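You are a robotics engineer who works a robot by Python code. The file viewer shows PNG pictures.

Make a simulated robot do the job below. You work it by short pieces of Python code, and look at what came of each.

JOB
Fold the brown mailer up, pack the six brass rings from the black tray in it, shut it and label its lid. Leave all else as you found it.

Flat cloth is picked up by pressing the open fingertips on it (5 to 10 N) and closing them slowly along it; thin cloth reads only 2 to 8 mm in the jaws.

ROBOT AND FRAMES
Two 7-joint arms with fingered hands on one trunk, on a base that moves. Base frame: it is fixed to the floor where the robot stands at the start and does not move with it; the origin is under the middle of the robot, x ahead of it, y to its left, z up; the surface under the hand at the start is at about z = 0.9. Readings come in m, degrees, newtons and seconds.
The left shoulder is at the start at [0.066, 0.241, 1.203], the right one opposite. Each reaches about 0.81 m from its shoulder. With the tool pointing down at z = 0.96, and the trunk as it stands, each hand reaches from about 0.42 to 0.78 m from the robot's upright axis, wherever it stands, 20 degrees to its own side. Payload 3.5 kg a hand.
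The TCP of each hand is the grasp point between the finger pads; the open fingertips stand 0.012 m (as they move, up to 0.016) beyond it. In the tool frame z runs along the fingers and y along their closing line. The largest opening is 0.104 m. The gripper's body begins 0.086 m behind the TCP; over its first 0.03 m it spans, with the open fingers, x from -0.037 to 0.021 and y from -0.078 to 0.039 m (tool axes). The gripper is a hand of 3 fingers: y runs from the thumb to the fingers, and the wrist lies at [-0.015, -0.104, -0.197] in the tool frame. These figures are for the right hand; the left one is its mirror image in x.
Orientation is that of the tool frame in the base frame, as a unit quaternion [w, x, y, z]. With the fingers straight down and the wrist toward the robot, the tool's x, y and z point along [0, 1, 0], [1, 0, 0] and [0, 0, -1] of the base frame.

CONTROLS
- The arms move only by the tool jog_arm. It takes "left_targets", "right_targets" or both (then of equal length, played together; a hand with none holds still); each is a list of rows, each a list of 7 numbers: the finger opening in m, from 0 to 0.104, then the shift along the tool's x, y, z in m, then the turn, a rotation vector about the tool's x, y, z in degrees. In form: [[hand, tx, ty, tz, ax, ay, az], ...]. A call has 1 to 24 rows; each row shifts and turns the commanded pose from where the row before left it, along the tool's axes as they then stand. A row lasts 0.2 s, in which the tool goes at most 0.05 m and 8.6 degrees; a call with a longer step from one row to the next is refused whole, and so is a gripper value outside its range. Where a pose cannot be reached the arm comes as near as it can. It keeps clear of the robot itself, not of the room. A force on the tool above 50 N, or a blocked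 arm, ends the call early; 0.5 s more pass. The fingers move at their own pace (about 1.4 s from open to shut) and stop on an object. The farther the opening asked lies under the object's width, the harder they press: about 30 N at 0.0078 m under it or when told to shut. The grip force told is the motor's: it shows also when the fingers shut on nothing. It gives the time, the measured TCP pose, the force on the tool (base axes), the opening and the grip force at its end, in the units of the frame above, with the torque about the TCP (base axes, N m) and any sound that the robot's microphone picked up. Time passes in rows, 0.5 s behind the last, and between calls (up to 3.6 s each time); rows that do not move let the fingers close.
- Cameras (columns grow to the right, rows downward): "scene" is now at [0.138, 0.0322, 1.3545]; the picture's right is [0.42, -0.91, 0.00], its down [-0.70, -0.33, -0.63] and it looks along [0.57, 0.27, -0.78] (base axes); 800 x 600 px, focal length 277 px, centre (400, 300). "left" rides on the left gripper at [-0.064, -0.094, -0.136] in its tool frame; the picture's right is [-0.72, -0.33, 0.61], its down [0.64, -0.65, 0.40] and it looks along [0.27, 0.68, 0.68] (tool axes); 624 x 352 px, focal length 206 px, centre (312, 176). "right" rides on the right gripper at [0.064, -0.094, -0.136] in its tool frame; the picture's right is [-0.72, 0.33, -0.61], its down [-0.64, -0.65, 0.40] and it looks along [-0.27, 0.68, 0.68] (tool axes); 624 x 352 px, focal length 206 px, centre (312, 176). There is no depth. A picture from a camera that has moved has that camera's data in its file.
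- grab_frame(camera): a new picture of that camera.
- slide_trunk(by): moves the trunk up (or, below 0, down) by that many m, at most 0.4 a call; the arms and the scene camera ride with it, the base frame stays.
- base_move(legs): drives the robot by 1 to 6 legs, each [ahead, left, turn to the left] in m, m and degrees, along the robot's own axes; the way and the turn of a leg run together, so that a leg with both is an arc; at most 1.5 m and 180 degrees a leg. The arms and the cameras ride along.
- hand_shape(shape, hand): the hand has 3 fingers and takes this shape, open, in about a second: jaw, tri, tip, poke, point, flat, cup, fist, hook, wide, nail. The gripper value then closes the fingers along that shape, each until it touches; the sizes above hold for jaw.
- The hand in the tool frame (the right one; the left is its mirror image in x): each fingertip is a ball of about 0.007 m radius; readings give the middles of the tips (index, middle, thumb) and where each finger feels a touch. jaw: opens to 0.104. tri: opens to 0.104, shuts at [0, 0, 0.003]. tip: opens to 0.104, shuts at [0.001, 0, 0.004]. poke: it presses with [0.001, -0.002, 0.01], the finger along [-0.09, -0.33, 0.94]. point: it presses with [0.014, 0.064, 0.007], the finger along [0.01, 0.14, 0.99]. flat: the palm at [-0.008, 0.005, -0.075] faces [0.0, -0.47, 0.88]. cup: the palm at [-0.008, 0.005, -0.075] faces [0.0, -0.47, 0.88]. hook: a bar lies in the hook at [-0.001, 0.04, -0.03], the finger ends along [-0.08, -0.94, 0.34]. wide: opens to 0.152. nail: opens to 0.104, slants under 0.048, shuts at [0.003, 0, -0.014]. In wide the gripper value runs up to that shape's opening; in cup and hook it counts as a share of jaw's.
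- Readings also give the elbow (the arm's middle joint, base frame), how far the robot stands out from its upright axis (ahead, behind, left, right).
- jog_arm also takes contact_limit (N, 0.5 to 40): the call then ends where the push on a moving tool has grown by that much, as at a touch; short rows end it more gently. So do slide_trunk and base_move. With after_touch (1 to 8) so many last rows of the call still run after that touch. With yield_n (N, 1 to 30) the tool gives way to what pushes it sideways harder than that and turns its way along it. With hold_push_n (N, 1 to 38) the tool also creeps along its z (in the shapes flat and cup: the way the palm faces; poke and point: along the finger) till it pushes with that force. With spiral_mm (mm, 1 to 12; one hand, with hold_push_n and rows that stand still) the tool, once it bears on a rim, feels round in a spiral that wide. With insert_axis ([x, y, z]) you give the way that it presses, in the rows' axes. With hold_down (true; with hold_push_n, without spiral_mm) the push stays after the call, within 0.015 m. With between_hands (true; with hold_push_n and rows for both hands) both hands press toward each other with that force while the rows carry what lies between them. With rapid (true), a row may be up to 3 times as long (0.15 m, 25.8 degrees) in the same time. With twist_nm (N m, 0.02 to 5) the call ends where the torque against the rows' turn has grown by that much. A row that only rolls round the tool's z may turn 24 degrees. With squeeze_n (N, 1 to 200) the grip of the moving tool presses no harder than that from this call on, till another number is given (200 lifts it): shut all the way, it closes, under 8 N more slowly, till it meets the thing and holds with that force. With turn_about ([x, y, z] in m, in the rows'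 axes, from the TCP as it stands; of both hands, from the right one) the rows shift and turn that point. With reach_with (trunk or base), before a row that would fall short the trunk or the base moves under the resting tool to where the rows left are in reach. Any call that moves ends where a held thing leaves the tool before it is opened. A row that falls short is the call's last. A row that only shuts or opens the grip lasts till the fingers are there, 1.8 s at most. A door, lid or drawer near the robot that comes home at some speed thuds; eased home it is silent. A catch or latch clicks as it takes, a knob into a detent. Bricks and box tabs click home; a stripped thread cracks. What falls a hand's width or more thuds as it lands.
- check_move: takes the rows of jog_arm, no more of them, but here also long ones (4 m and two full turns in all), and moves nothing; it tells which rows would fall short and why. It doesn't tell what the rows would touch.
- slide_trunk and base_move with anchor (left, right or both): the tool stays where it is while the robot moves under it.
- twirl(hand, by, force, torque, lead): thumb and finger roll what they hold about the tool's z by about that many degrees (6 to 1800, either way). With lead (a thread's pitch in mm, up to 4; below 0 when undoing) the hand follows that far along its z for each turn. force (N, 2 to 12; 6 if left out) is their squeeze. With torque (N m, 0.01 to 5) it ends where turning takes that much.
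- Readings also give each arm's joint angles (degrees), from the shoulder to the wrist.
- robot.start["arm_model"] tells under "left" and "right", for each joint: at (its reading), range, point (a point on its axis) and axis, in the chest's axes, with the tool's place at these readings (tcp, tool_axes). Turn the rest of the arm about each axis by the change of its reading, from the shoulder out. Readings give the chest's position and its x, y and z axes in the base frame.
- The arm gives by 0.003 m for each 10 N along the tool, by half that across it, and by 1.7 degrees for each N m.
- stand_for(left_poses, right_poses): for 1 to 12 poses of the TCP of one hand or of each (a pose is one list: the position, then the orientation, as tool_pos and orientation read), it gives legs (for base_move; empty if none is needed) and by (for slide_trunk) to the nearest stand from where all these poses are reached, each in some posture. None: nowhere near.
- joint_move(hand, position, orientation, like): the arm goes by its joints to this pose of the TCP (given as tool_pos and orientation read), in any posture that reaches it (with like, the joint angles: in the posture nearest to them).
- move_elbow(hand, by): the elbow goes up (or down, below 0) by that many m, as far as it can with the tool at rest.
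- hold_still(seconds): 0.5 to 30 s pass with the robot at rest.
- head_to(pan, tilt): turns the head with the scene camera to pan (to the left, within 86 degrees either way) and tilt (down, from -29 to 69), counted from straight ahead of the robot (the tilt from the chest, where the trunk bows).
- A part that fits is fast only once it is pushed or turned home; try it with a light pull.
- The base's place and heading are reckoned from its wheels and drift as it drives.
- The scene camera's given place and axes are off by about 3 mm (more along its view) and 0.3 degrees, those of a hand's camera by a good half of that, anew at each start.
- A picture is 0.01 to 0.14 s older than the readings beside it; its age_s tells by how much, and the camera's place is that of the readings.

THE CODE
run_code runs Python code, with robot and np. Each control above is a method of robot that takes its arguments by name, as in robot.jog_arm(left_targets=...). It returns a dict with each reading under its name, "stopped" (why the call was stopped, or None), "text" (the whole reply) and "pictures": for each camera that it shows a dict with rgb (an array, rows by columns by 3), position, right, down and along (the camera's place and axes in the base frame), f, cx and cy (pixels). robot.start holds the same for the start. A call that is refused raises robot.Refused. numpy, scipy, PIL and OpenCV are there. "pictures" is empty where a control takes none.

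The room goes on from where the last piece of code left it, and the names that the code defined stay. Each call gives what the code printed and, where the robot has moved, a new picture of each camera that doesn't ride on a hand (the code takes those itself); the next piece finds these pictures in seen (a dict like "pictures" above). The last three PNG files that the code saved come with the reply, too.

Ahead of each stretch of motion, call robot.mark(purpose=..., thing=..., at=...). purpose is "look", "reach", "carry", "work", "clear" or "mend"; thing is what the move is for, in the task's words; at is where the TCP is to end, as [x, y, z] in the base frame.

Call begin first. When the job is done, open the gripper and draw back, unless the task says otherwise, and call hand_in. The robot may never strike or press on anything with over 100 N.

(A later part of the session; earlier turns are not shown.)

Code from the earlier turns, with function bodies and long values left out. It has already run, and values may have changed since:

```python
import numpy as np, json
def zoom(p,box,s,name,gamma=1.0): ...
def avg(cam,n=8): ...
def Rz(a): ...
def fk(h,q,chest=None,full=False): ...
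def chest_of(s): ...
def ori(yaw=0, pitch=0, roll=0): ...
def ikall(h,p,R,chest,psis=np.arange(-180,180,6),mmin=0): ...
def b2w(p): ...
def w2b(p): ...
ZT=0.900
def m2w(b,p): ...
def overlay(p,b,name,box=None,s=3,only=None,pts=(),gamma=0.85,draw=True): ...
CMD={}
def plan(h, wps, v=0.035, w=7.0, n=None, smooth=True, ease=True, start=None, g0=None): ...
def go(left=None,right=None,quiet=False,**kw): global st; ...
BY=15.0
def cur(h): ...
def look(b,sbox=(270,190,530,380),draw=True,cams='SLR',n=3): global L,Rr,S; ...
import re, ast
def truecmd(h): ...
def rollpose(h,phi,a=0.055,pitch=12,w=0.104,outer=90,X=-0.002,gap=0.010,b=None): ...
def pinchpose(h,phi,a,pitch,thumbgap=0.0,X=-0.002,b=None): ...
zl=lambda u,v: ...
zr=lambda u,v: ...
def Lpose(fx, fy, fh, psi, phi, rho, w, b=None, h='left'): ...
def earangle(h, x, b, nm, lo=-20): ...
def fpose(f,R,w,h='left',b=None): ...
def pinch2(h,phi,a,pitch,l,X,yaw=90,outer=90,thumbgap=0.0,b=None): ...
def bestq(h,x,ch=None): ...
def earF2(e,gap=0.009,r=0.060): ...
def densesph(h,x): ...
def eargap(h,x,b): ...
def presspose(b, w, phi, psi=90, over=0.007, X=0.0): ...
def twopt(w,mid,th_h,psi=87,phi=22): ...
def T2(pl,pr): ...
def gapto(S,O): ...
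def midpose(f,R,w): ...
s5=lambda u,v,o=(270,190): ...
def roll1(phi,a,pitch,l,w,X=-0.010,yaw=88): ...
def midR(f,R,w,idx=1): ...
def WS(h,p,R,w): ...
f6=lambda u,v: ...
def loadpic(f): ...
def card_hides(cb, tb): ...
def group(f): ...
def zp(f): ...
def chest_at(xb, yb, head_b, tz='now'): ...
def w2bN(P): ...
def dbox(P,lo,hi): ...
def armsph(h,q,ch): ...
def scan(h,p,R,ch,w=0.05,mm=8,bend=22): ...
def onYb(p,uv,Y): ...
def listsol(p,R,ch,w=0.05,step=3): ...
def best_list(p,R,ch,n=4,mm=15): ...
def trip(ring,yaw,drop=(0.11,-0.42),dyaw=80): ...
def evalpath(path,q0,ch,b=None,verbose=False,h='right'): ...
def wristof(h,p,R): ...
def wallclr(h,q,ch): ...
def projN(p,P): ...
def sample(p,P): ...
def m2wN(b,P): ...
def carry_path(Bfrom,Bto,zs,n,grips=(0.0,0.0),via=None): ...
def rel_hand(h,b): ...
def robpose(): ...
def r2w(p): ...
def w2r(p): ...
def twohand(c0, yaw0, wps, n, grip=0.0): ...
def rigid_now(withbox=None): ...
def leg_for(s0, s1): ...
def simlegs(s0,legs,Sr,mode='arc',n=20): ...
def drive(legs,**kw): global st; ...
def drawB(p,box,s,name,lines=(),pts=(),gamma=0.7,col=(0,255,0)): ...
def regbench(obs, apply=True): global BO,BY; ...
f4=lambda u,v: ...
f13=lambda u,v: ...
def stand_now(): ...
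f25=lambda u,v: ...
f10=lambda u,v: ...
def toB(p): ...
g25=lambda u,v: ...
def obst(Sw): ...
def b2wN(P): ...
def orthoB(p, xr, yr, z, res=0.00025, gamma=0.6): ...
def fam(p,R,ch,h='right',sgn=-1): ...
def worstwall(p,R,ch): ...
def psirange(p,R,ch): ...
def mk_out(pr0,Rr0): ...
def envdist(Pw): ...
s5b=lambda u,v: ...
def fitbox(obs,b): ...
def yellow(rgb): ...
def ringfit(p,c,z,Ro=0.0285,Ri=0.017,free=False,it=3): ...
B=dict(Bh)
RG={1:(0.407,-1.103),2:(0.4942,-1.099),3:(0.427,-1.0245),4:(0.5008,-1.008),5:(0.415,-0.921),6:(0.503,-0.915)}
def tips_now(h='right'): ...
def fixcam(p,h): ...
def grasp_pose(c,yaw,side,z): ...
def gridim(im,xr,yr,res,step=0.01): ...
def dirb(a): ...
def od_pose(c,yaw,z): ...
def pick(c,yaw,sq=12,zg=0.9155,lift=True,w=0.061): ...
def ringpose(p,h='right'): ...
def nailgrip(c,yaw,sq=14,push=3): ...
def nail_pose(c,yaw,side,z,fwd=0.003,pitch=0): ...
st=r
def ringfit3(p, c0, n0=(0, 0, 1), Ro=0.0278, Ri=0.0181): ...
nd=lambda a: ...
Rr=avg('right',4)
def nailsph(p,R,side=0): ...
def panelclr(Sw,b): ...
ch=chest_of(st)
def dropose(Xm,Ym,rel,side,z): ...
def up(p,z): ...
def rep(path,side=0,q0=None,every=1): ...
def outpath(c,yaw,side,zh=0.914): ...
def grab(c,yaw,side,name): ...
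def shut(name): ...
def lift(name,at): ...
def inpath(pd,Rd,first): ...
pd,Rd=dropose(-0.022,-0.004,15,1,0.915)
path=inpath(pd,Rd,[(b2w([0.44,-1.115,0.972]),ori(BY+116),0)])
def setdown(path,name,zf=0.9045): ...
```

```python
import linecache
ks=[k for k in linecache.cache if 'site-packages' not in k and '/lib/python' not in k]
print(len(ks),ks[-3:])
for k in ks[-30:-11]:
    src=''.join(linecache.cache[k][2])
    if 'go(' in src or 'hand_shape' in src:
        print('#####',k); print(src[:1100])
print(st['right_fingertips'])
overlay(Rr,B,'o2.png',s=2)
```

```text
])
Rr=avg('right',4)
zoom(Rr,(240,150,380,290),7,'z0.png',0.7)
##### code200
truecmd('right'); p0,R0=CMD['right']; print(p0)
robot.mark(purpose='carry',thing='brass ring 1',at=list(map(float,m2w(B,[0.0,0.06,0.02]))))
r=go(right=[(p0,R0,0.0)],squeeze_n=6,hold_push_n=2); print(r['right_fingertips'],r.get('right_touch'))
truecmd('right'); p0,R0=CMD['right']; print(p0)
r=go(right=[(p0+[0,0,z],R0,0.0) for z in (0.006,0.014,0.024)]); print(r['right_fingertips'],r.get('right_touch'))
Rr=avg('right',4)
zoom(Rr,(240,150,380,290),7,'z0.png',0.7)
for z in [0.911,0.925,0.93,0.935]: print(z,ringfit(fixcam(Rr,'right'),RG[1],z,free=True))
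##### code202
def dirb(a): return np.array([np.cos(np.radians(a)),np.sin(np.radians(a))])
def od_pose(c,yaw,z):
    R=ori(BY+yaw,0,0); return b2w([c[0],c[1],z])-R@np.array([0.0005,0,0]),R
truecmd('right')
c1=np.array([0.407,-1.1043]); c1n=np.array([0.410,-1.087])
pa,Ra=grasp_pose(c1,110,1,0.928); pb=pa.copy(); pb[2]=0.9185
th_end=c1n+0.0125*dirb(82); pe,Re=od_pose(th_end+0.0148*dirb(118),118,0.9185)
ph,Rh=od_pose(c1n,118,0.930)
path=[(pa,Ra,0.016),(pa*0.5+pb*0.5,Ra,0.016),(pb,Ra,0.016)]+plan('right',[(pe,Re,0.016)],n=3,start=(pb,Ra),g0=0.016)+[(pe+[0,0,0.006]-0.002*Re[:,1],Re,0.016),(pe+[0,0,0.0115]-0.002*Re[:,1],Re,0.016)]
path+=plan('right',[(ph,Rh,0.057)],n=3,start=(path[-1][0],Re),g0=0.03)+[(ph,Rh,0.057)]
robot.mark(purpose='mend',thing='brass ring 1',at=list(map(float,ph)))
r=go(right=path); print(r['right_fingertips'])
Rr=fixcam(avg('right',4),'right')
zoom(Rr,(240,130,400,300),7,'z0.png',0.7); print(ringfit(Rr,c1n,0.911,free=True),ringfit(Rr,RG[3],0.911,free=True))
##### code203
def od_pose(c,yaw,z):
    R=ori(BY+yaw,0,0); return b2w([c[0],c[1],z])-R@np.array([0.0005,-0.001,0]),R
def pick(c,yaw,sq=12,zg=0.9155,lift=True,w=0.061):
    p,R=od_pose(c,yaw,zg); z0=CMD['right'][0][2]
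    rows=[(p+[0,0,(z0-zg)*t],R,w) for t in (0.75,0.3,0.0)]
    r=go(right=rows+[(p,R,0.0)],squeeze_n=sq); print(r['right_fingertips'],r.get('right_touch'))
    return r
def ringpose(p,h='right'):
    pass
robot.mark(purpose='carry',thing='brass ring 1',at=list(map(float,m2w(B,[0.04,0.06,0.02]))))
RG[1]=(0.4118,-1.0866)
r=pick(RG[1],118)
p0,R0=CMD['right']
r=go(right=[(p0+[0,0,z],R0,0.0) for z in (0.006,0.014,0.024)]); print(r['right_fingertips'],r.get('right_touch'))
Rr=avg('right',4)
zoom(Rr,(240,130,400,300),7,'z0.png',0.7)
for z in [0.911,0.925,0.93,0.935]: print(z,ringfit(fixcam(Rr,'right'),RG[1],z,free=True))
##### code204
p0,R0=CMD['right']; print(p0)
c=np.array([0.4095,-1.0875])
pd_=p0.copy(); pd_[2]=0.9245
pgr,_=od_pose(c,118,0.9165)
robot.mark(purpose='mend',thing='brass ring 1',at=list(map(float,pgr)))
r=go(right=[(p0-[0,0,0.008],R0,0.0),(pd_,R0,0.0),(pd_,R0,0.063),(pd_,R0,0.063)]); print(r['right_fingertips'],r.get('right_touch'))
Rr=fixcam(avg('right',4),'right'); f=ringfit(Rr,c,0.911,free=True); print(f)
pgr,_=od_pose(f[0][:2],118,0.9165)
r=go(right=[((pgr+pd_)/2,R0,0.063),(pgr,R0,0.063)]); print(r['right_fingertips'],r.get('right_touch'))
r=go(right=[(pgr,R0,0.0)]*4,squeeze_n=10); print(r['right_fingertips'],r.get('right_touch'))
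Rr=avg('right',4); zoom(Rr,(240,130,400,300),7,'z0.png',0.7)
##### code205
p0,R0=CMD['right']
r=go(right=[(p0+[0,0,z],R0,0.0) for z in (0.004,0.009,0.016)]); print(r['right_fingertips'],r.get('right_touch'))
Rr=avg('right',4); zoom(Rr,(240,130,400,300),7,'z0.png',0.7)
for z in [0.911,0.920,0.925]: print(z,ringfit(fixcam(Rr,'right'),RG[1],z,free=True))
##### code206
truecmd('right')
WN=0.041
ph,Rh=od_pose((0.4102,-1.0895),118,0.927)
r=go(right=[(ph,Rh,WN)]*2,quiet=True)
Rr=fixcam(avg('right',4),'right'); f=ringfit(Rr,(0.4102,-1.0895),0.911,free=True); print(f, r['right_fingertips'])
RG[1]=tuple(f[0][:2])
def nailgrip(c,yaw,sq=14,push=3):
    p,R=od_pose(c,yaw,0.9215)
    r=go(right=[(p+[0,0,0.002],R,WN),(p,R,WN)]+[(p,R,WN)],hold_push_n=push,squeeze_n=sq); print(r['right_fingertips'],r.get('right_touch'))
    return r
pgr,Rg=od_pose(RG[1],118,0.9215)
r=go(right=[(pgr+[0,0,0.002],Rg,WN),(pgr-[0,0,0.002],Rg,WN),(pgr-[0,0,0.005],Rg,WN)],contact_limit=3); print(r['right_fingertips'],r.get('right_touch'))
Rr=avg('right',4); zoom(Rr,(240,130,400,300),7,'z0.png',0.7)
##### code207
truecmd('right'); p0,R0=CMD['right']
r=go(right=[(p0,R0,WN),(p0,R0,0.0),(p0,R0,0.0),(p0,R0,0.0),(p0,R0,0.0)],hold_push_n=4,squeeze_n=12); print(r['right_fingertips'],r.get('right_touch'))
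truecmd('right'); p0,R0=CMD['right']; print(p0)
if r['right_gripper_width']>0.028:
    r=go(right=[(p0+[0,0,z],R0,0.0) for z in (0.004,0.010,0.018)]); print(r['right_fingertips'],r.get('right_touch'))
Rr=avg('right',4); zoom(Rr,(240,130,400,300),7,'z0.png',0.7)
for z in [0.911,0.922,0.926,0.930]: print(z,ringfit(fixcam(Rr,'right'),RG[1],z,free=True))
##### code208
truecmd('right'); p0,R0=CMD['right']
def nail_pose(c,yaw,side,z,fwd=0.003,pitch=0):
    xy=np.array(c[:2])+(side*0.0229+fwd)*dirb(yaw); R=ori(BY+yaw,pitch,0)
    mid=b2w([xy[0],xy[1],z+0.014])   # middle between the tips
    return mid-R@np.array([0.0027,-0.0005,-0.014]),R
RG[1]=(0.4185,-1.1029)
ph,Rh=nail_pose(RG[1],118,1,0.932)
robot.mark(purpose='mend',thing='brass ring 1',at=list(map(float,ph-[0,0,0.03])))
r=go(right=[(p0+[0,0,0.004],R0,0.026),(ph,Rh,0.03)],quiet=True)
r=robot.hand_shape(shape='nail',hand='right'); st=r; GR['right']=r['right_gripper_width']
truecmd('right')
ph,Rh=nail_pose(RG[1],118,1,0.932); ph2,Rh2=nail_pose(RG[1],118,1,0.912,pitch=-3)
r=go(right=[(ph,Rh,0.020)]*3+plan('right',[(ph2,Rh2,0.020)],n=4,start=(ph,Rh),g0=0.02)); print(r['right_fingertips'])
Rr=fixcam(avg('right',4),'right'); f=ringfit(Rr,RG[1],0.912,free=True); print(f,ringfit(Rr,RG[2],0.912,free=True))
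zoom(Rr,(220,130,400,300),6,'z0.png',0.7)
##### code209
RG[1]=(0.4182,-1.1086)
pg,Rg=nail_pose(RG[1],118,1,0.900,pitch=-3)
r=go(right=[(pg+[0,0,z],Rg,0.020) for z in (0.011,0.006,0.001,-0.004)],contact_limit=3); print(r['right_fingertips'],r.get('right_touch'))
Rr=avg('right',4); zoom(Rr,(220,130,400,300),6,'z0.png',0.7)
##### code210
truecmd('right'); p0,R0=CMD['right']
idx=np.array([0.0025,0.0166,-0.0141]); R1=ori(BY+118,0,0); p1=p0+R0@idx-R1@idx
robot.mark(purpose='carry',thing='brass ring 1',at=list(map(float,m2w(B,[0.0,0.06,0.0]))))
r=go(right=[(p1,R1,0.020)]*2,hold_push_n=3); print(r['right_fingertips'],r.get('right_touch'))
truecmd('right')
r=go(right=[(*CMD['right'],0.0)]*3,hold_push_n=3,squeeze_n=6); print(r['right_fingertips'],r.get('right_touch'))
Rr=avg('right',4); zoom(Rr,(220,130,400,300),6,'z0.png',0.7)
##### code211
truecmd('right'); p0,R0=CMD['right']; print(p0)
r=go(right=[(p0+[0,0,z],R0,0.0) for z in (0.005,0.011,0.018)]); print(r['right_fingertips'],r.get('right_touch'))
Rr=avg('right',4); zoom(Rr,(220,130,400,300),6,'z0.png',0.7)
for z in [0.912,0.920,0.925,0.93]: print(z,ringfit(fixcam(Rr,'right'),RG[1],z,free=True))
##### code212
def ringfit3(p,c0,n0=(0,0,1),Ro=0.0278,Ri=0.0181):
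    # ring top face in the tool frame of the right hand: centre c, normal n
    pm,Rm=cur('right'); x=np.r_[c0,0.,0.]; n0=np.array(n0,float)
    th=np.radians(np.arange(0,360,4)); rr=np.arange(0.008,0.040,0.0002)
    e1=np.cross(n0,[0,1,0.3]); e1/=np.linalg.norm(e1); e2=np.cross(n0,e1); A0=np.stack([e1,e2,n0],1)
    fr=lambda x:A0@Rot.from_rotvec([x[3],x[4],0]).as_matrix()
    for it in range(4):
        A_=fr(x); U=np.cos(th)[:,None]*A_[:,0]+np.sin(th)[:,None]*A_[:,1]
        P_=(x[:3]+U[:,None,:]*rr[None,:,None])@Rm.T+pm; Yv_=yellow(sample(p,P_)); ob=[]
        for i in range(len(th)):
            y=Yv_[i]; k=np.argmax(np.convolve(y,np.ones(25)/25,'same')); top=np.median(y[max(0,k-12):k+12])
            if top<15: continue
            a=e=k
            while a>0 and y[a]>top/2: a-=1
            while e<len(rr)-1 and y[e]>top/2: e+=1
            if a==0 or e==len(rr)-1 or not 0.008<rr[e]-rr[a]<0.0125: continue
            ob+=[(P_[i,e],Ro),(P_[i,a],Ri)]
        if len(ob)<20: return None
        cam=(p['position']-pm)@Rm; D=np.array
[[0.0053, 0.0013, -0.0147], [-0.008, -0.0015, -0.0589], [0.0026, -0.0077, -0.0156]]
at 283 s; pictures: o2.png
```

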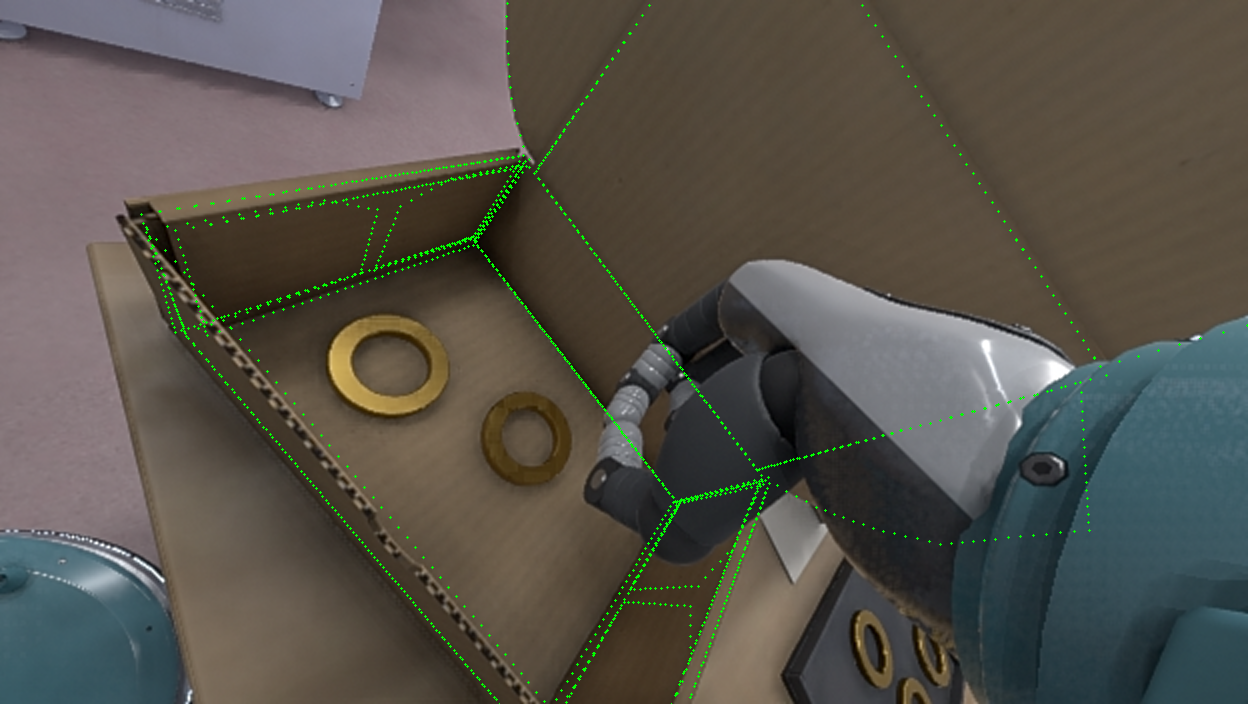

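```python
print(st['chest position'],ch[0] if isinstance(ch,tuple) else ch)
def w2m(b,p): return Rz(b['yaw']).T@(np.array(p)-[b['x'],b['y'],ZT])
f=ringfit(Rr,w2b(m2w(B,[0.012,0.0,0])),0.909,free=True); print(f, None if f is None else w2m(B,b2w([f[0][0],f[0][1],0.9])))
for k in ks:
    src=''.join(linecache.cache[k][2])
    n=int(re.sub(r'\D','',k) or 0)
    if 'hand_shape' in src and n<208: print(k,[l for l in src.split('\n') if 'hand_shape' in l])
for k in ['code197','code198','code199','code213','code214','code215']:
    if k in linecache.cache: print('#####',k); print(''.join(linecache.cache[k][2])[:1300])
```

```text
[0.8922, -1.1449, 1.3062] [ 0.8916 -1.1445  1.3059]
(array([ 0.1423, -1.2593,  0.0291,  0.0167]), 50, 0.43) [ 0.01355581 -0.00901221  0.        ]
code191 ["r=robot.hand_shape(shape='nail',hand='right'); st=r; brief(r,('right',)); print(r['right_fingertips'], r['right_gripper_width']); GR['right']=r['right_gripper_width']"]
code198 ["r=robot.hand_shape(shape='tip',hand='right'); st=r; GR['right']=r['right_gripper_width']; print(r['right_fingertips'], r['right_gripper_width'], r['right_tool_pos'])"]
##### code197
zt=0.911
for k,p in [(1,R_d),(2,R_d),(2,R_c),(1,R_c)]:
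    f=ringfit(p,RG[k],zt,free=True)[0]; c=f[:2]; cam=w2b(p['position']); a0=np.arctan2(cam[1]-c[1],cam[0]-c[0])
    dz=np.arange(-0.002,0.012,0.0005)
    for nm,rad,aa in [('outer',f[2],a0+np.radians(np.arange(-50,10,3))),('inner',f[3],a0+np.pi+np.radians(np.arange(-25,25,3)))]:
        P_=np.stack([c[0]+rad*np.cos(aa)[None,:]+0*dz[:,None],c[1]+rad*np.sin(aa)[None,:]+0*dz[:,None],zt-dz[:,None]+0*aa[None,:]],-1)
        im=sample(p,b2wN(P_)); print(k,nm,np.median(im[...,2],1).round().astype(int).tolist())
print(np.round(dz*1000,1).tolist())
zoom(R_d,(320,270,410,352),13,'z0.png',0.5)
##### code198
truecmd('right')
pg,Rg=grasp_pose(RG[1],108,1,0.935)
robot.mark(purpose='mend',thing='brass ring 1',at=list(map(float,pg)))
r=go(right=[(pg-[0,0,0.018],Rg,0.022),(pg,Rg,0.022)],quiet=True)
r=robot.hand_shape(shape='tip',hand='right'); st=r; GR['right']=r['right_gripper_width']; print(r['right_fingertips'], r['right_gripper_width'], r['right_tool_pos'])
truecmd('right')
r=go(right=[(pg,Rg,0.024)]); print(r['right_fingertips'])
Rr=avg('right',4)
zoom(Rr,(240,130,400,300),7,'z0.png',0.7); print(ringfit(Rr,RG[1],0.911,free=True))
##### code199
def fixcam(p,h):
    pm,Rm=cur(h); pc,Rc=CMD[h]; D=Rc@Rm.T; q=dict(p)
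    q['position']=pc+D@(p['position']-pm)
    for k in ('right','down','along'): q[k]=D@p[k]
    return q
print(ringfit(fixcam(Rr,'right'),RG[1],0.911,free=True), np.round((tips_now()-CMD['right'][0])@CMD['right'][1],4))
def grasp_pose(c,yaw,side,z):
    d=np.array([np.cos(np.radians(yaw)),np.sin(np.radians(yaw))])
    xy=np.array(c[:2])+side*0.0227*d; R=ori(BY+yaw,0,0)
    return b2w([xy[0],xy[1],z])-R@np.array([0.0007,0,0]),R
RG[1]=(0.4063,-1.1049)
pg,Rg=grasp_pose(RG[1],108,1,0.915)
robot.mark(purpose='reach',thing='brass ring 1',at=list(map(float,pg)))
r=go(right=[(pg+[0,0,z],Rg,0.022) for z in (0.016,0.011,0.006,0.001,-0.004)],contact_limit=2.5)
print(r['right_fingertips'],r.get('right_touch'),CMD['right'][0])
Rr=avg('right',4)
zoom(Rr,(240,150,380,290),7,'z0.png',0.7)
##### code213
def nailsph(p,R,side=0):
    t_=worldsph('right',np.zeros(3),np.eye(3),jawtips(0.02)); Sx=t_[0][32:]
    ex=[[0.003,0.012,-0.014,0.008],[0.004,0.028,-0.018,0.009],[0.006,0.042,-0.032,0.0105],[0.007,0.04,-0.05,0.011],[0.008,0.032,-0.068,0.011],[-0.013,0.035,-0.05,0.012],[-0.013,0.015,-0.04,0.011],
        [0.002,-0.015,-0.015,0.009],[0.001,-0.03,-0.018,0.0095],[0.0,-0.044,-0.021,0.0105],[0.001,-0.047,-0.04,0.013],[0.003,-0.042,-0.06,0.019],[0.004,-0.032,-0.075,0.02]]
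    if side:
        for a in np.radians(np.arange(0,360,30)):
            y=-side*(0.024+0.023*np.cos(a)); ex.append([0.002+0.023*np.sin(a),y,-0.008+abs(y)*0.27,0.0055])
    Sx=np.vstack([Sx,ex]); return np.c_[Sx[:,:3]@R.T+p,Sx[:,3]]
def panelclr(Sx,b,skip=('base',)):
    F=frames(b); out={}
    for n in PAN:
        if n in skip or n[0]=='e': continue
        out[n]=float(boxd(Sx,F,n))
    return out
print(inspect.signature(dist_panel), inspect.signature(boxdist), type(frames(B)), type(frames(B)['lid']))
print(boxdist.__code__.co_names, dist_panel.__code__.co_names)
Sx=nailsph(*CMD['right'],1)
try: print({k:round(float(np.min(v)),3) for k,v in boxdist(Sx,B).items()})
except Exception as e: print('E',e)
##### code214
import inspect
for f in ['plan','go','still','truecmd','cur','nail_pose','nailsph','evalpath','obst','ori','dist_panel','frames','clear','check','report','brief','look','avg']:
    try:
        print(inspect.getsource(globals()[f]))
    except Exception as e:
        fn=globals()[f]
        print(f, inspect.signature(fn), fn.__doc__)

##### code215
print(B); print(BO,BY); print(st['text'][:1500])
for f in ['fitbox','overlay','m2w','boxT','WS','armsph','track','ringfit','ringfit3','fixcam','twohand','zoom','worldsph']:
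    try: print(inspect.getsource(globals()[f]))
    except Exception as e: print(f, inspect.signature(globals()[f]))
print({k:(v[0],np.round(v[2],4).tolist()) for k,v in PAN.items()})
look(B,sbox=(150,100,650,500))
at 283 s; pictures: none, as the robot has not moved
```

```python
RG.update({3:(0.4274,-1.025),4:(0.4995,-1.011),5:(0.4159,-0.9238),6:(0.4985,-0.932)})
ch=chest_of(st)
def bestlow(p,R,ch,side=0):
    s=ikall('right',p,R,ch,np.arange(-30,150,3),2); out=[]
    for y in s:
        q=y[1]
        if abs(q[0])>60 or abs(q[6])>110: continue
        Sw=np.vstack([nailsph(p,R,side),armsph('right',q,ch)]); o=obst(Sw); k=min(o,key=o.get)
        out.append((min(o[k],0.08)*400+min(y[2],20)*0.5,np.round(q).astype(int).tolist(),round(y[2]),k,round(o[k],3),np.round(w2b(fk('right',q,ch,True)[2][3]),2)))
    return max(out,key=lambda a:a[0])[1:] if out else None
for k in (3,4,5,6):
    for yaw in (70,80,90,100,110):
        p,R=nail_pose(RG[k],yaw,-1,0.8995)
        print(k,yaw,np.round(w2b(p)[:2],3),bestlow(p,R,ch))
```

```text
3 70 [ 0.423 -1.044] ([30, -2, 44, 89, -19, -69, -2], 21, 'card', 0.07, array([ 0.31, -1.41,  1.04]))
3 80 [ 0.427 -1.045] ([31, -2, 49, 89, -12, -70, -17], 21, 'card', 0.092, array([ 0.31, -1.4 ,  1.05]))
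3 90 [ 0.43  -1.044] ([34, -1, 54, 88, -6, -73, -32], 22, 'sill', 0.087, array([ 0.31, -1.39,  1.05]))
3 100 [ 0.433 -1.044] ([35, 2, 56, 85, 0, -76, -44], 25, 'sill', 0.072, array([ 0.32, -1.38,  1.06]))
3 110 [ 0.437 -1.042] ([36, 5, 58, 81, 5, -80, -54], 28, 'sill', 0.057, array([ 0.34, -1.37,  1.06]))
4 70 [ 0.495 -1.03 ] ([36, 4, 56, 81, -17, -67, -14], 27, 'sill', 0.062, array([ 0.33, -1.37,  1.06]))
4 80 [ 0.499 -1.031] ([36, 6, 59, 80, -9, -69, -27], 29, 'sill', 0.054, array([ 0.34, -1.37,  1.06]))
4 90 [ 0.502 -1.03 ] ([37, 9, 60, 78, -2, -72, -39], 32, 'sill', 0.047, array([ 0.36, -1.36,  1.07]))
4 100 [ 0.506 -1.03 ] ([38, 12, 62, 74, 3, -76, -50], 35, 'sill', 0.043, array([ 0.37, -1.35,  1.07]))
4 110 [ 0.509 -1.028] ([39, 16, 63, 68, 7, -79, -61], 36, 'sill', 0.038, array([ 0.39, -1.34,  1.08]))
5 70 [ 0.412 -0.943] ([49, 8, 46, 53, -29, -55, 5], 31, 'prop', 0.017, array([ 0.33, -1.32,  1.11]))
5 80 [ 0.415 -0.943] ([48, 10, 47, 54, -20, -56, -10], 33, 'prop', 0.034, array([ 0.34, -1.32,  1.11]))
5 90 [ 0.419 -0.943] ([49, 12, 49, 52, -12, -57, -24], 35, 'prop', 0.055, array([ 0.35, -1.31,  1.11]))
5 100 [ 0.422 -0.942] ([50, 16, 50, 47, -4, -59, -37], 39, 'sill', 0.059, array([ 0.37, -1.31,  1.12]))
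5 110 [ 0.425 -0.941] ([53, 21, 50, 39, 2, -60, -50], 37, 'sill', 0.046, array([ 0.39, -1.3 ,  1.14]))
6 70 [ 0.494 -0.951] ([48, 16, 52, 52, -22, -55, -5], 39, 'sill', 0.047, array([ 0.37, -1.31,  1.11]))
6 80 [ 0.498 -0.952] ([48, 18, 53, 50, -14, -56, -20], 41, 'sill', 0.035, array([ 0.38, -1.31,  1.12]))
6 90 [ 0.501 -0.951] ([49, 21, 54, 46, -6, -57, -34], 44, 'sill', 0.028, array([ 0.4 , -1.31,  1.12]))
6 100 [ 0.505 -0.951] ([51, 26, 55, 38, 0, -58, -46], 36, 'sill', 0.026, array([ 0.42, -1.3 ,  1.14]))
6 110 [ 0.508 -0.949] ([56, 34, 53, 21, 6, -56, -59], 19, 'sill', 0.026, array([ 0.45, -1.29,  1.18]))
at 283 s; pictures: none, as the robot has not moved
```

```python
print(truecmd('right'))
def outpath2(c,yaw,side,first,zh=0.914):
    ph,Rh=nail_pose(c,yaw,side,zh)
    return plan('right',first+[(b2w([0.25,-1.237,0.998]),ori(BY+128),0.02),(b2w([0.345,-1.193,0.99]),ori(BY+120),0.02),(up(ph,0.952)+(b2w([0.39,-1.17,0])-up(ph,0))*0.3,ori(BY+yaw+0.2*(120-yaw)),0.02),(up(ph,0.928),Rh,0.02),(ph,Rh,0.02)],v=0.04,w=7)
path=outpath2(RG[3],100,-1,[])
qq=rep(path)
```

```text
[ 0.00032166 -0.00170796 -0.00074239]
[ 0.179 -1.267  0.994] [11, 31, -22, 138, 19, -95, 30] 5 wall 0.147 elb [ 0.47 -1.43  1.05] [('lid', 0.0354, 22), ('front', 0.0391, 29)]
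[ 0.213 -1.253  0.997] [7, 38, -14, 139, 27, -90, 27] 5 wall 0.11 elb [ 0.51 -1.44  1.06] [('lid', 0.0331, 25), ('lR', 0.0332, 29)]
[ 0.246 -1.239  0.998] [2, 44, -6, 137, 35, -83, 24] 6 wall 0.076 elb [ 0.54 -1.44  1.08] [('lR', 0.0233, 27), ('iR', 0.0234, 27)]
[ 0.282 -1.225  0.997] [-5, 47, 3, 136, 39, -80, 21] 8 wall 0.055 elb [ 0.57 -1.46  1.1 ] [('wR', 0.0285, 25), ('oR', 0.0299, 21)]
[ 0.317 -1.211  0.994] [-11, 48, 11, 133, 42, -76, 19] 10 wall 0.038 elb [ 0.58 -1.47  1.11] [('wR', 0.0261, 22), ('oR', 0.0562, 21)]
[ 0.346 -1.192  0.99 ] [-13, 48, 16, 129, 44, -74, 15] 14 wall 0.034 elb [ 0.59 -1.48  1.11] [('wR', 0.03, 23), ('oR', 0.0853, 22)]
[ 0.368 -1.167  0.984] [-12, 49, 17, 123, 45, -72, 15] 20 wall 0.034 elb [ 0.59 -1.47  1.11] [('wR', 0.0515, 23), ('oR', 0.1135, 22)]
[ 0.39  -1.137  0.974] [-9, 49, 16, 116, 44, -70, 15] 27 wall 0.037 elb [ 0.58 -1.46  1.11] [('wR', 0.0805, 6), ('oR', 0.1442, 22)]
[ 0.409 -1.106  0.963] [-5, 50, 13, 108, 43, -67, 15] 35 wall 0.042 elb [ 0.58 -1.45  1.11] [('wR', 0.1024, 19), ('lid', 0.1475, 19)]
[ 0.423 -1.074  0.949] [2, 49, 9, 99, 41, -66, 13] 44 wall 0.057 elb [ 0.56 -1.43  1.11] [('wR', 0.0874, 19), ('lid', 0.1438, 19)]
[ 0.433 -1.044  0.93 ] [9, 46, 6, 89, 39, -63, 11] 52 sill 0.055 elb [ 0.54 -1.41  1.1 ] [('wR', 0.0812, 19), ('lid', 0.1457, 19)]
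[ 0.433 -1.044  0.914] [9, 45, 5, 87, 38, -60, 11] 54 sill 0.063 elb [ 0.54 -1.41  1.1 ] [('wR', 0.0806, 19), ('lid', 0.1453, 19)]
at 283 s; pictures: scene
```

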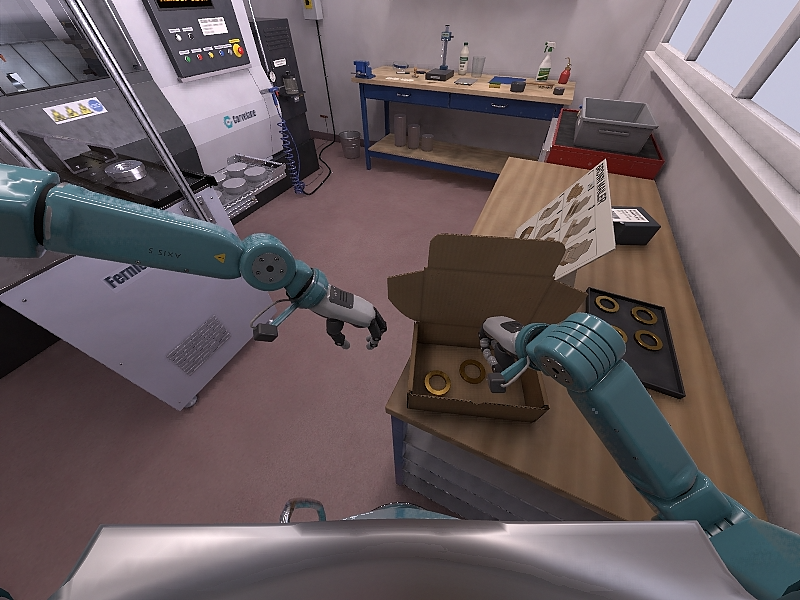

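```python
p0,R0=CMD['right']
s=ikall('right',p0,R0,ch,np.arange(-30,150,2),2)
for dz in (-0.01,-0.02):
    q0=min((y for y in s if abs(y[1][0])<60 and y[1][1]<st['right_joint angles'][1]+1),key=lambda y:abs(fk('right',y[1],ch,True)[2][3][2]-(st['right_elbow'][2]+dz)))[1]
    print(dz,np.round(q0)); qq=rep(path,q0=q0,every=2)
```

```text
-0.01 [ 10.  22. -22. 137.  12. -98.  25.]
[ 0.179 -1.267  0.994] [8, 24, -17, 138, 15, -97, 22] 5 card 0.148 elb [ 0.45 -1.46  1.03] [('lid', 0.0354, 22), ('front', 0.0391, 29)]
[ 0.246 -1.239  0.998] [1, 31, 1, 137, 31, -91, 12] 6 card 0.113 elb [ 0.5  -1.47  1.04] [('lR', 0.0233, 27), ('iR', 0.0234, 27)]
[ 0.317 -1.211  0.994] [-7, 35, 15, 133, 39, -85, 8] 10 wall 0.083 elb [ 0.54 -1.49  1.06] [('wR', 0.0261, 22), ('oR', 0.0562, 21)]
[ 0.368 -1.167  0.984] [-7, 36, 21, 123, 41, -81, 5] 20 wall 0.079 elb [ 0.54 -1.48  1.07] [('wR', 0.0515, 23), ('oR', 0.1135, 22)]
[ 0.409 -1.106  0.963] [0, 39, 19, 108, 38, -75, 5] 35 wall 0.082 elb [ 0.54 -1.45  1.07] [('wR', 0.1024, 19), ('lid', 0.1475, 19)]
[ 0.433 -1.044  0.93 ] [12, 37, 15, 89, 33, -69, 2] 45 sill 0.055 elb [ 0.51 -1.42  1.07] [('wR', 0.0812, 19), ('lid', 0.1457, 19)]
[ 0.433 -1.044  0.914] [11, 36, 15, 87, 32, -66, 1] 48 sill 0.063 elb [ 0.5  -1.42  1.07] [('wR', 0.0806, 19), ('lid', 0.1453, 19)]
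-0.02 [   2.  -17.   -1.  137.   -9. -100.  -18.]
[ 0.179 -1.267  0.994] [3, -14, 3, 138, -4, -102, -19] 5 card 0.148 elb [ 0.29 -1.55  1.01] [('lid', 0.0354, 22), ('front', 0.0391, 29)]
[ 0.246 -1.239  0.998] [7, -7, 19, 137, 12, -107, -26] 6 card 0.113 elb [ 0.32 -1.52  1.01] [('lR', 0.0233, 27), ('iR', 0.0234, 27)]
[ 0.317 -1.211  0.994] [6, 3, 29, 133, 23, -105, -24] 10 card 0.105 elb [ 0.38 -1.5   1.01] [('wR', 0.0261, 22), ('oR', 0.0562, 21)]
[ 0.368 -1.167  0.984] [4, 16, 30, 123, 30, -96, -15] 19 card 0.106 elb [ 0.44 -1.48  1.02] [('wR', 0.0515, 23), ('oR', 0.1135, 22)]
[ 0.409 -1.106  0.963] [10, 20, 31, 108, 26, -88, -15] 27 prop 0.096 elb [ 0.45 -1.45  1.03] [('wR', 0.1024, 19), ('lid', 0.1475, 19)]
[ 0.433 -1.044  0.93 ] [18, 23, 28, 89, 22, -76, -13] 38 sill 0.055 elb [ 0.45 -1.41  1.05] [('wR', 0.0812, 19), ('lid', 0.1457, 19)]
[ 0.433 -1.044  0.914] [17, 23, 28, 87, 22, -73, -13] 41 sill 0.063 elb [ 0.44 -1.41  1.05] [('wR', 0.0806, 19), ('lid', 0.1453, 19)]
at 283 s; pictures: none, as the robot has not moved
```

```python
robot.mark(purpose='reach',thing='brass ring 3',at=[float(v) for v in np.round(path[-1][0],3)])
r=robot.move_elbow(hand='right',by=-0.012); st=r; print(r['stopped'],r['right_joint angles'],np.round(w2b(np.array(st['right_elbow'])),3))
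truecmd('right')
path=outpath2(RG[3],100,-1,[])
w_,mm,qq=evalpath(path,st['right_joint angles'],ch); print(w_,mm)
if w_[0]>0.045:
    r=go(right=path,squeeze_n=6)
    print(np.round(w2b(np.array(st['right_elbow'])),3),r['right_fingertips'])
    look(B,cams='R',draw=False,n=4)
    for k in (3,4,5,6): print(k,ringfit(fixcam(Rr,'right'),RG[k],0.912,free=True))
```

```text
None [9.8, 21.9, -21.5, 137.2, 11.6, -98.1, 24.4] [ 0.432 -1.454  1.024]
(0.055, 'sill') 5
t 287.0 stopped None
  right [0.9317, -0.4619, 0.9145] [-0.002, -0.264, 0.964, 0.0] F [-0.3, -0.1, -0.2] w 0.0199 gf 0.1 q [10.5, 39.1, 11.5, 86.9, 34.5, -64.6, 4.2] elb [1.1428, -0.7798, 1.08]
   right joints allow a turn about the tool's z of : [130.0, -70.0]
   stops so far : 1, the hardest at 50 N
   err mm right [-1.6  0.1  0.5] 0.3
[ 0.518 -1.415  1.08 ] [[0.0021, 0.0182, -0.0141], [-0.0088, -0.0032, -0.0467], [0.0015, -0.0177, -0.0153]]
3 (array([ 0.4275, -1.03  ,  0.0274,  0.0179]), 59, 0.23)
4 None
5 (array([ 0.4163, -0.9293,  0.0279,  0.0174]), 58, 0.69)
6 None
at 287 s; pictures: scene, o2.png
```

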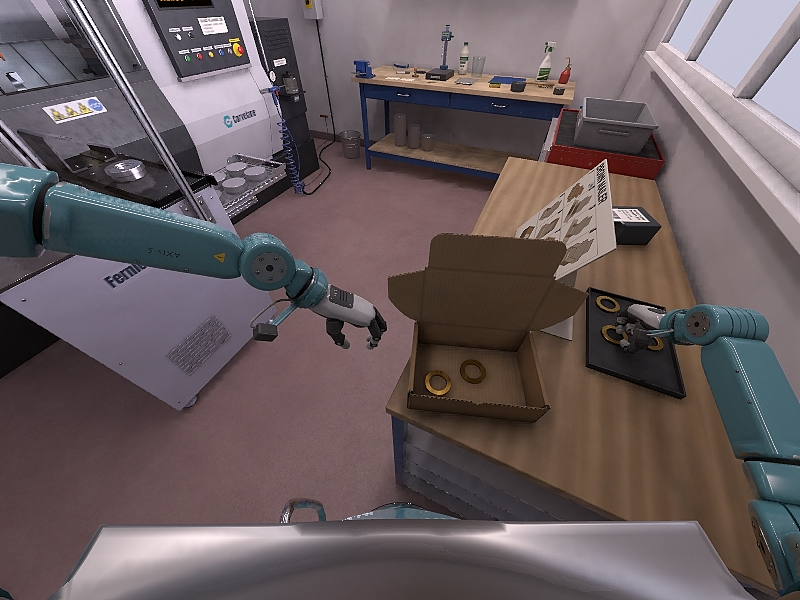

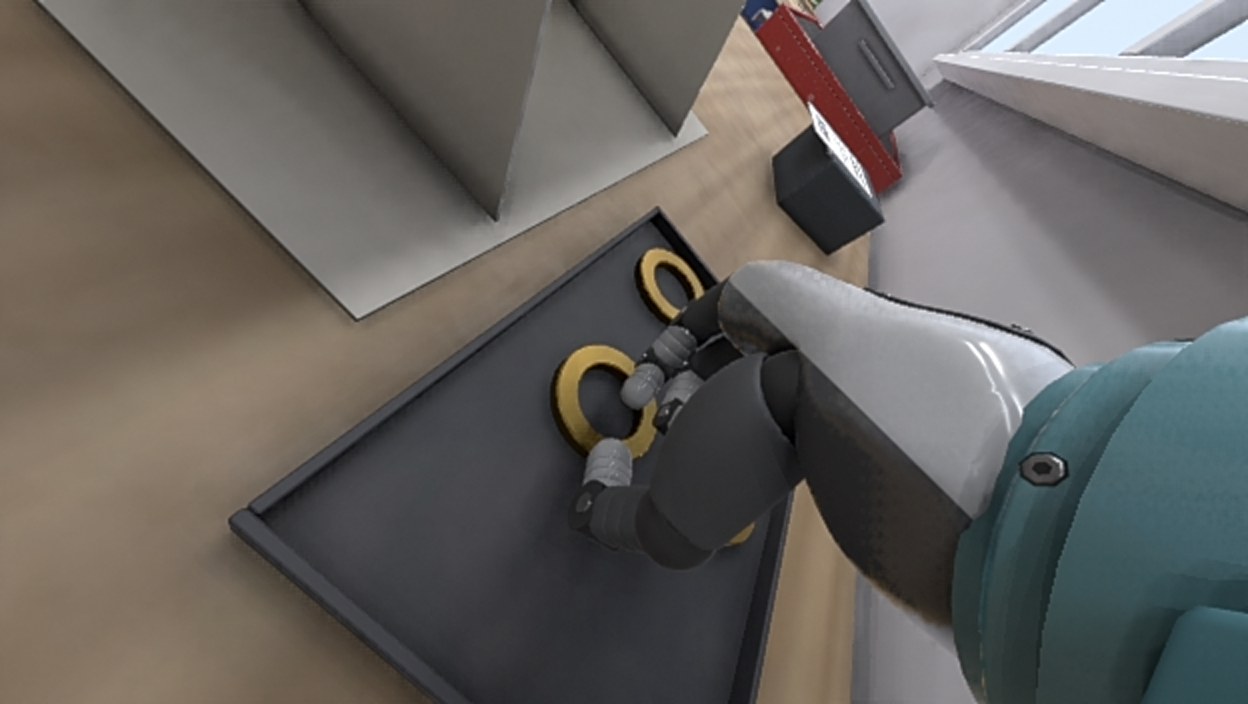

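```python
def grab(c,yaw,side,name,fwd=0.001):
    pg,Rg=nail_pose(c,yaw,side,0.898,fwd=fwd)
    robot.mark(purpose='reach',thing=name,at=[float(v) for v in np.round(up(pg,0.8995),3)])
    r=go(right=[(up(pg,z),Rg,0.02) for z in (0.909,0.904,0.901,0.8995,0.898,0.8965,0.895)],contact_limit=2.5,quiet=True)
    print('down',r['stopped'] is not None,np.round(w2b(cur('right')[0]),4),r['right_wrist_force'],r.get('right_touch'),r['right_fingertips'])
    truecmd('right'); print(np.round(w2b(CMD['right'][0]),4))
    return r
def shut(sq=6):
    p0,R0=CMD['right']
    r=go(right=[(p0,R0,0.02)]*2+[(p0,R0,0.0)]*2,hold_push_n=3.5,squeeze_n=sq,quiet=True)
    print('shut',r['stopped'],np.round(w2b(cur('right')[0]),4),r['right_wrist_force'],r['right_gripper_width'],r['right_finger_force'],r.get('right_touch'),r['right_fingertips'])
    truecmd('right'); print(np.round(w2b(CMD['right'][0]),4))
    return r
c3=(0.4275,-1.030)
r=grab(c3,100,-1,'brass ring 3')
if cur('right')[0][2]<0.902:
    r=shut()
Rr=avg('right',6); zoom(Rr,(240,140,400,300),7,'z0.png',0.7)
print(ringfit(fixcam(Rr,'right'),c3,0.912,free=True), ringfit3(Rr,(0.002,0.02,-0.012),nd(0)))
```

```text
down True [ 0.4322 -1.0505  0.8996] [-0.5, 0.0, 0.9] [[0.006, 0.0131, -0.0054], None, None] [[0.0032, 0.0172, -0.0139], [-0.0088, -0.0032, -0.0467], [0.0015, -0.0177, -0.0153]]
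[ 0.4324 -1.0497  0.899 ]
shut None [ 0.4327 -1.0481  0.8991] [0.0, 1.9, 4.1] 0.0063 4.0 [[0.005, 0.0078, -0.0089], None, [0.0028, -0.0053, -0.0141]] [[0.0026, 0.0092, -0.0128], [-0.0088, -0.0032, -0.0467], [0.0017, -0.0121, -0.014]]
[ 0.4326 -1.0497  0.8982]
(array([ 0.4257, -1.031 ,  0.0277,  0.0181]), 44, 0.32) {'c': array([ 0.0033,  0.0197, -0.0143]), 'droop': np.float64(0.7), 'roll': np.float64(-2.7), 'n': 90, 'rms': 0.29}
at 290 s; pictures: scene, z0.png
```

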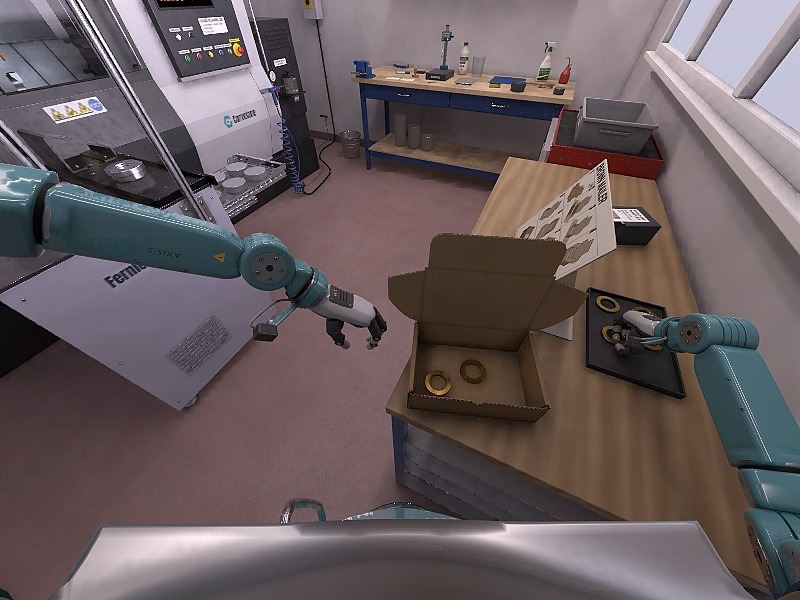

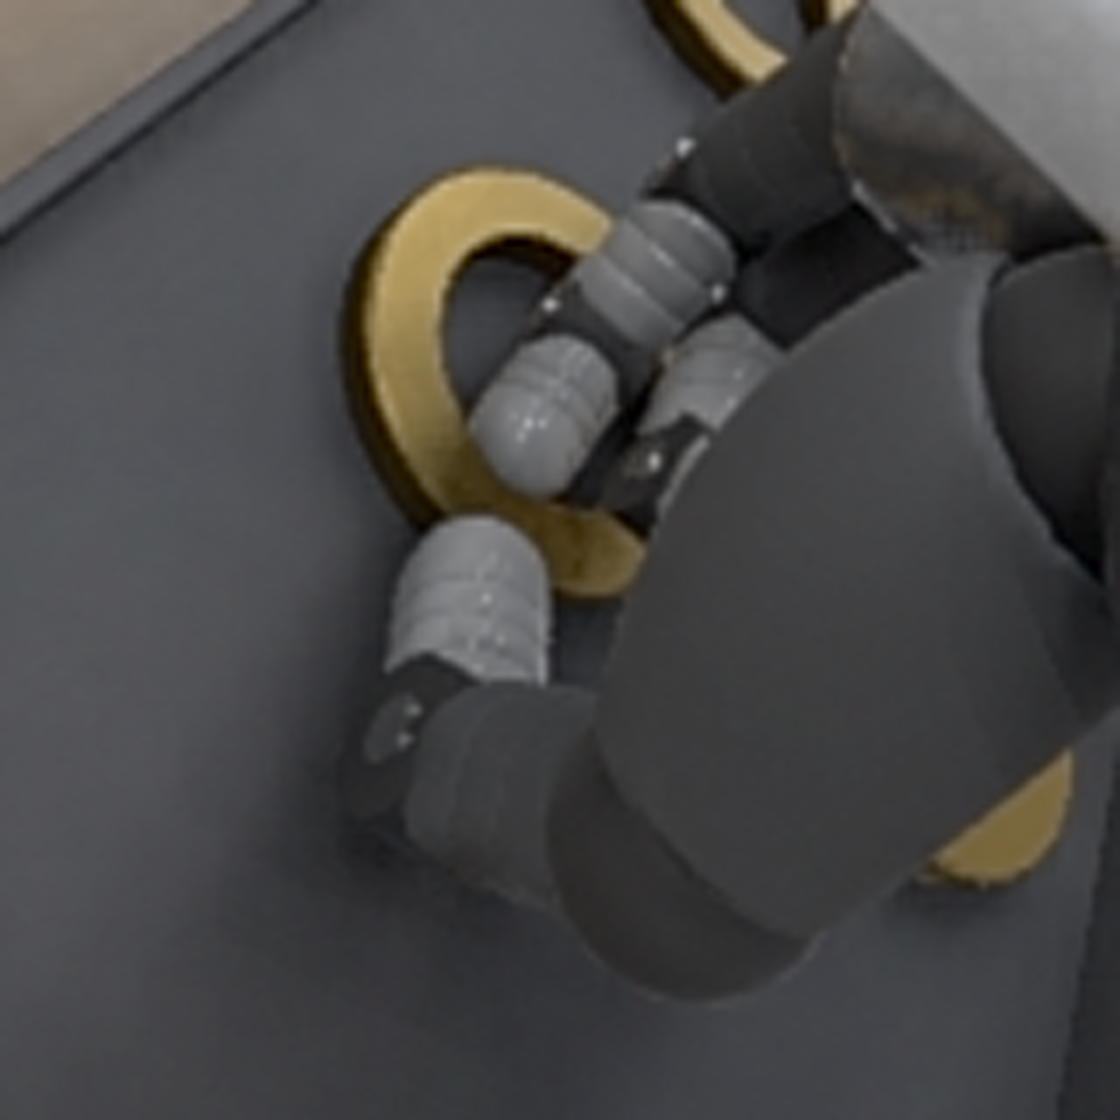

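```python
pd,Rd=dropose(0.038,0.062,8,-1,0.917)
r=lift('brass ring 3',pd); print(r['right_fingertips'])
Rr=avg('right',6); zoom(Rr,(240,140,400,300),7,'z0.png',0.7)
for a in (0,-12): print(ringfit3(Rr,(0.002,0.02,-0.012+0.023*np.sin(np.radians(-a))),nd(a)))
```

```text
lift None [ 0.4339 -1.0503  0.9258] [0.2, -0.6, -1.3] 0.0041 13.8 [[0.005, 0.0033, -0.013], None, [0.0028, -0.0059, -0.0121]]
[[0.0057, 0.0086, -0.0136], [-0.0084, -0.0028, -0.0583], [0.0031, -0.011, -0.0159]]
{'c': array([ 0.0054,  0.0234, -0.0065]), 'droop': np.float64(-6.3), 'roll': np.float64(0.6), 'n': 128, 'rms': 0.78}
{'c': array([ 0.0054,  0.0233, -0.0065]), 'droop': np.float64(-6.3), 'roll': np.float64(0.5), 'n': 128, 'rms': 0.78}
at 292 s; pictures: scene, z0.png
```

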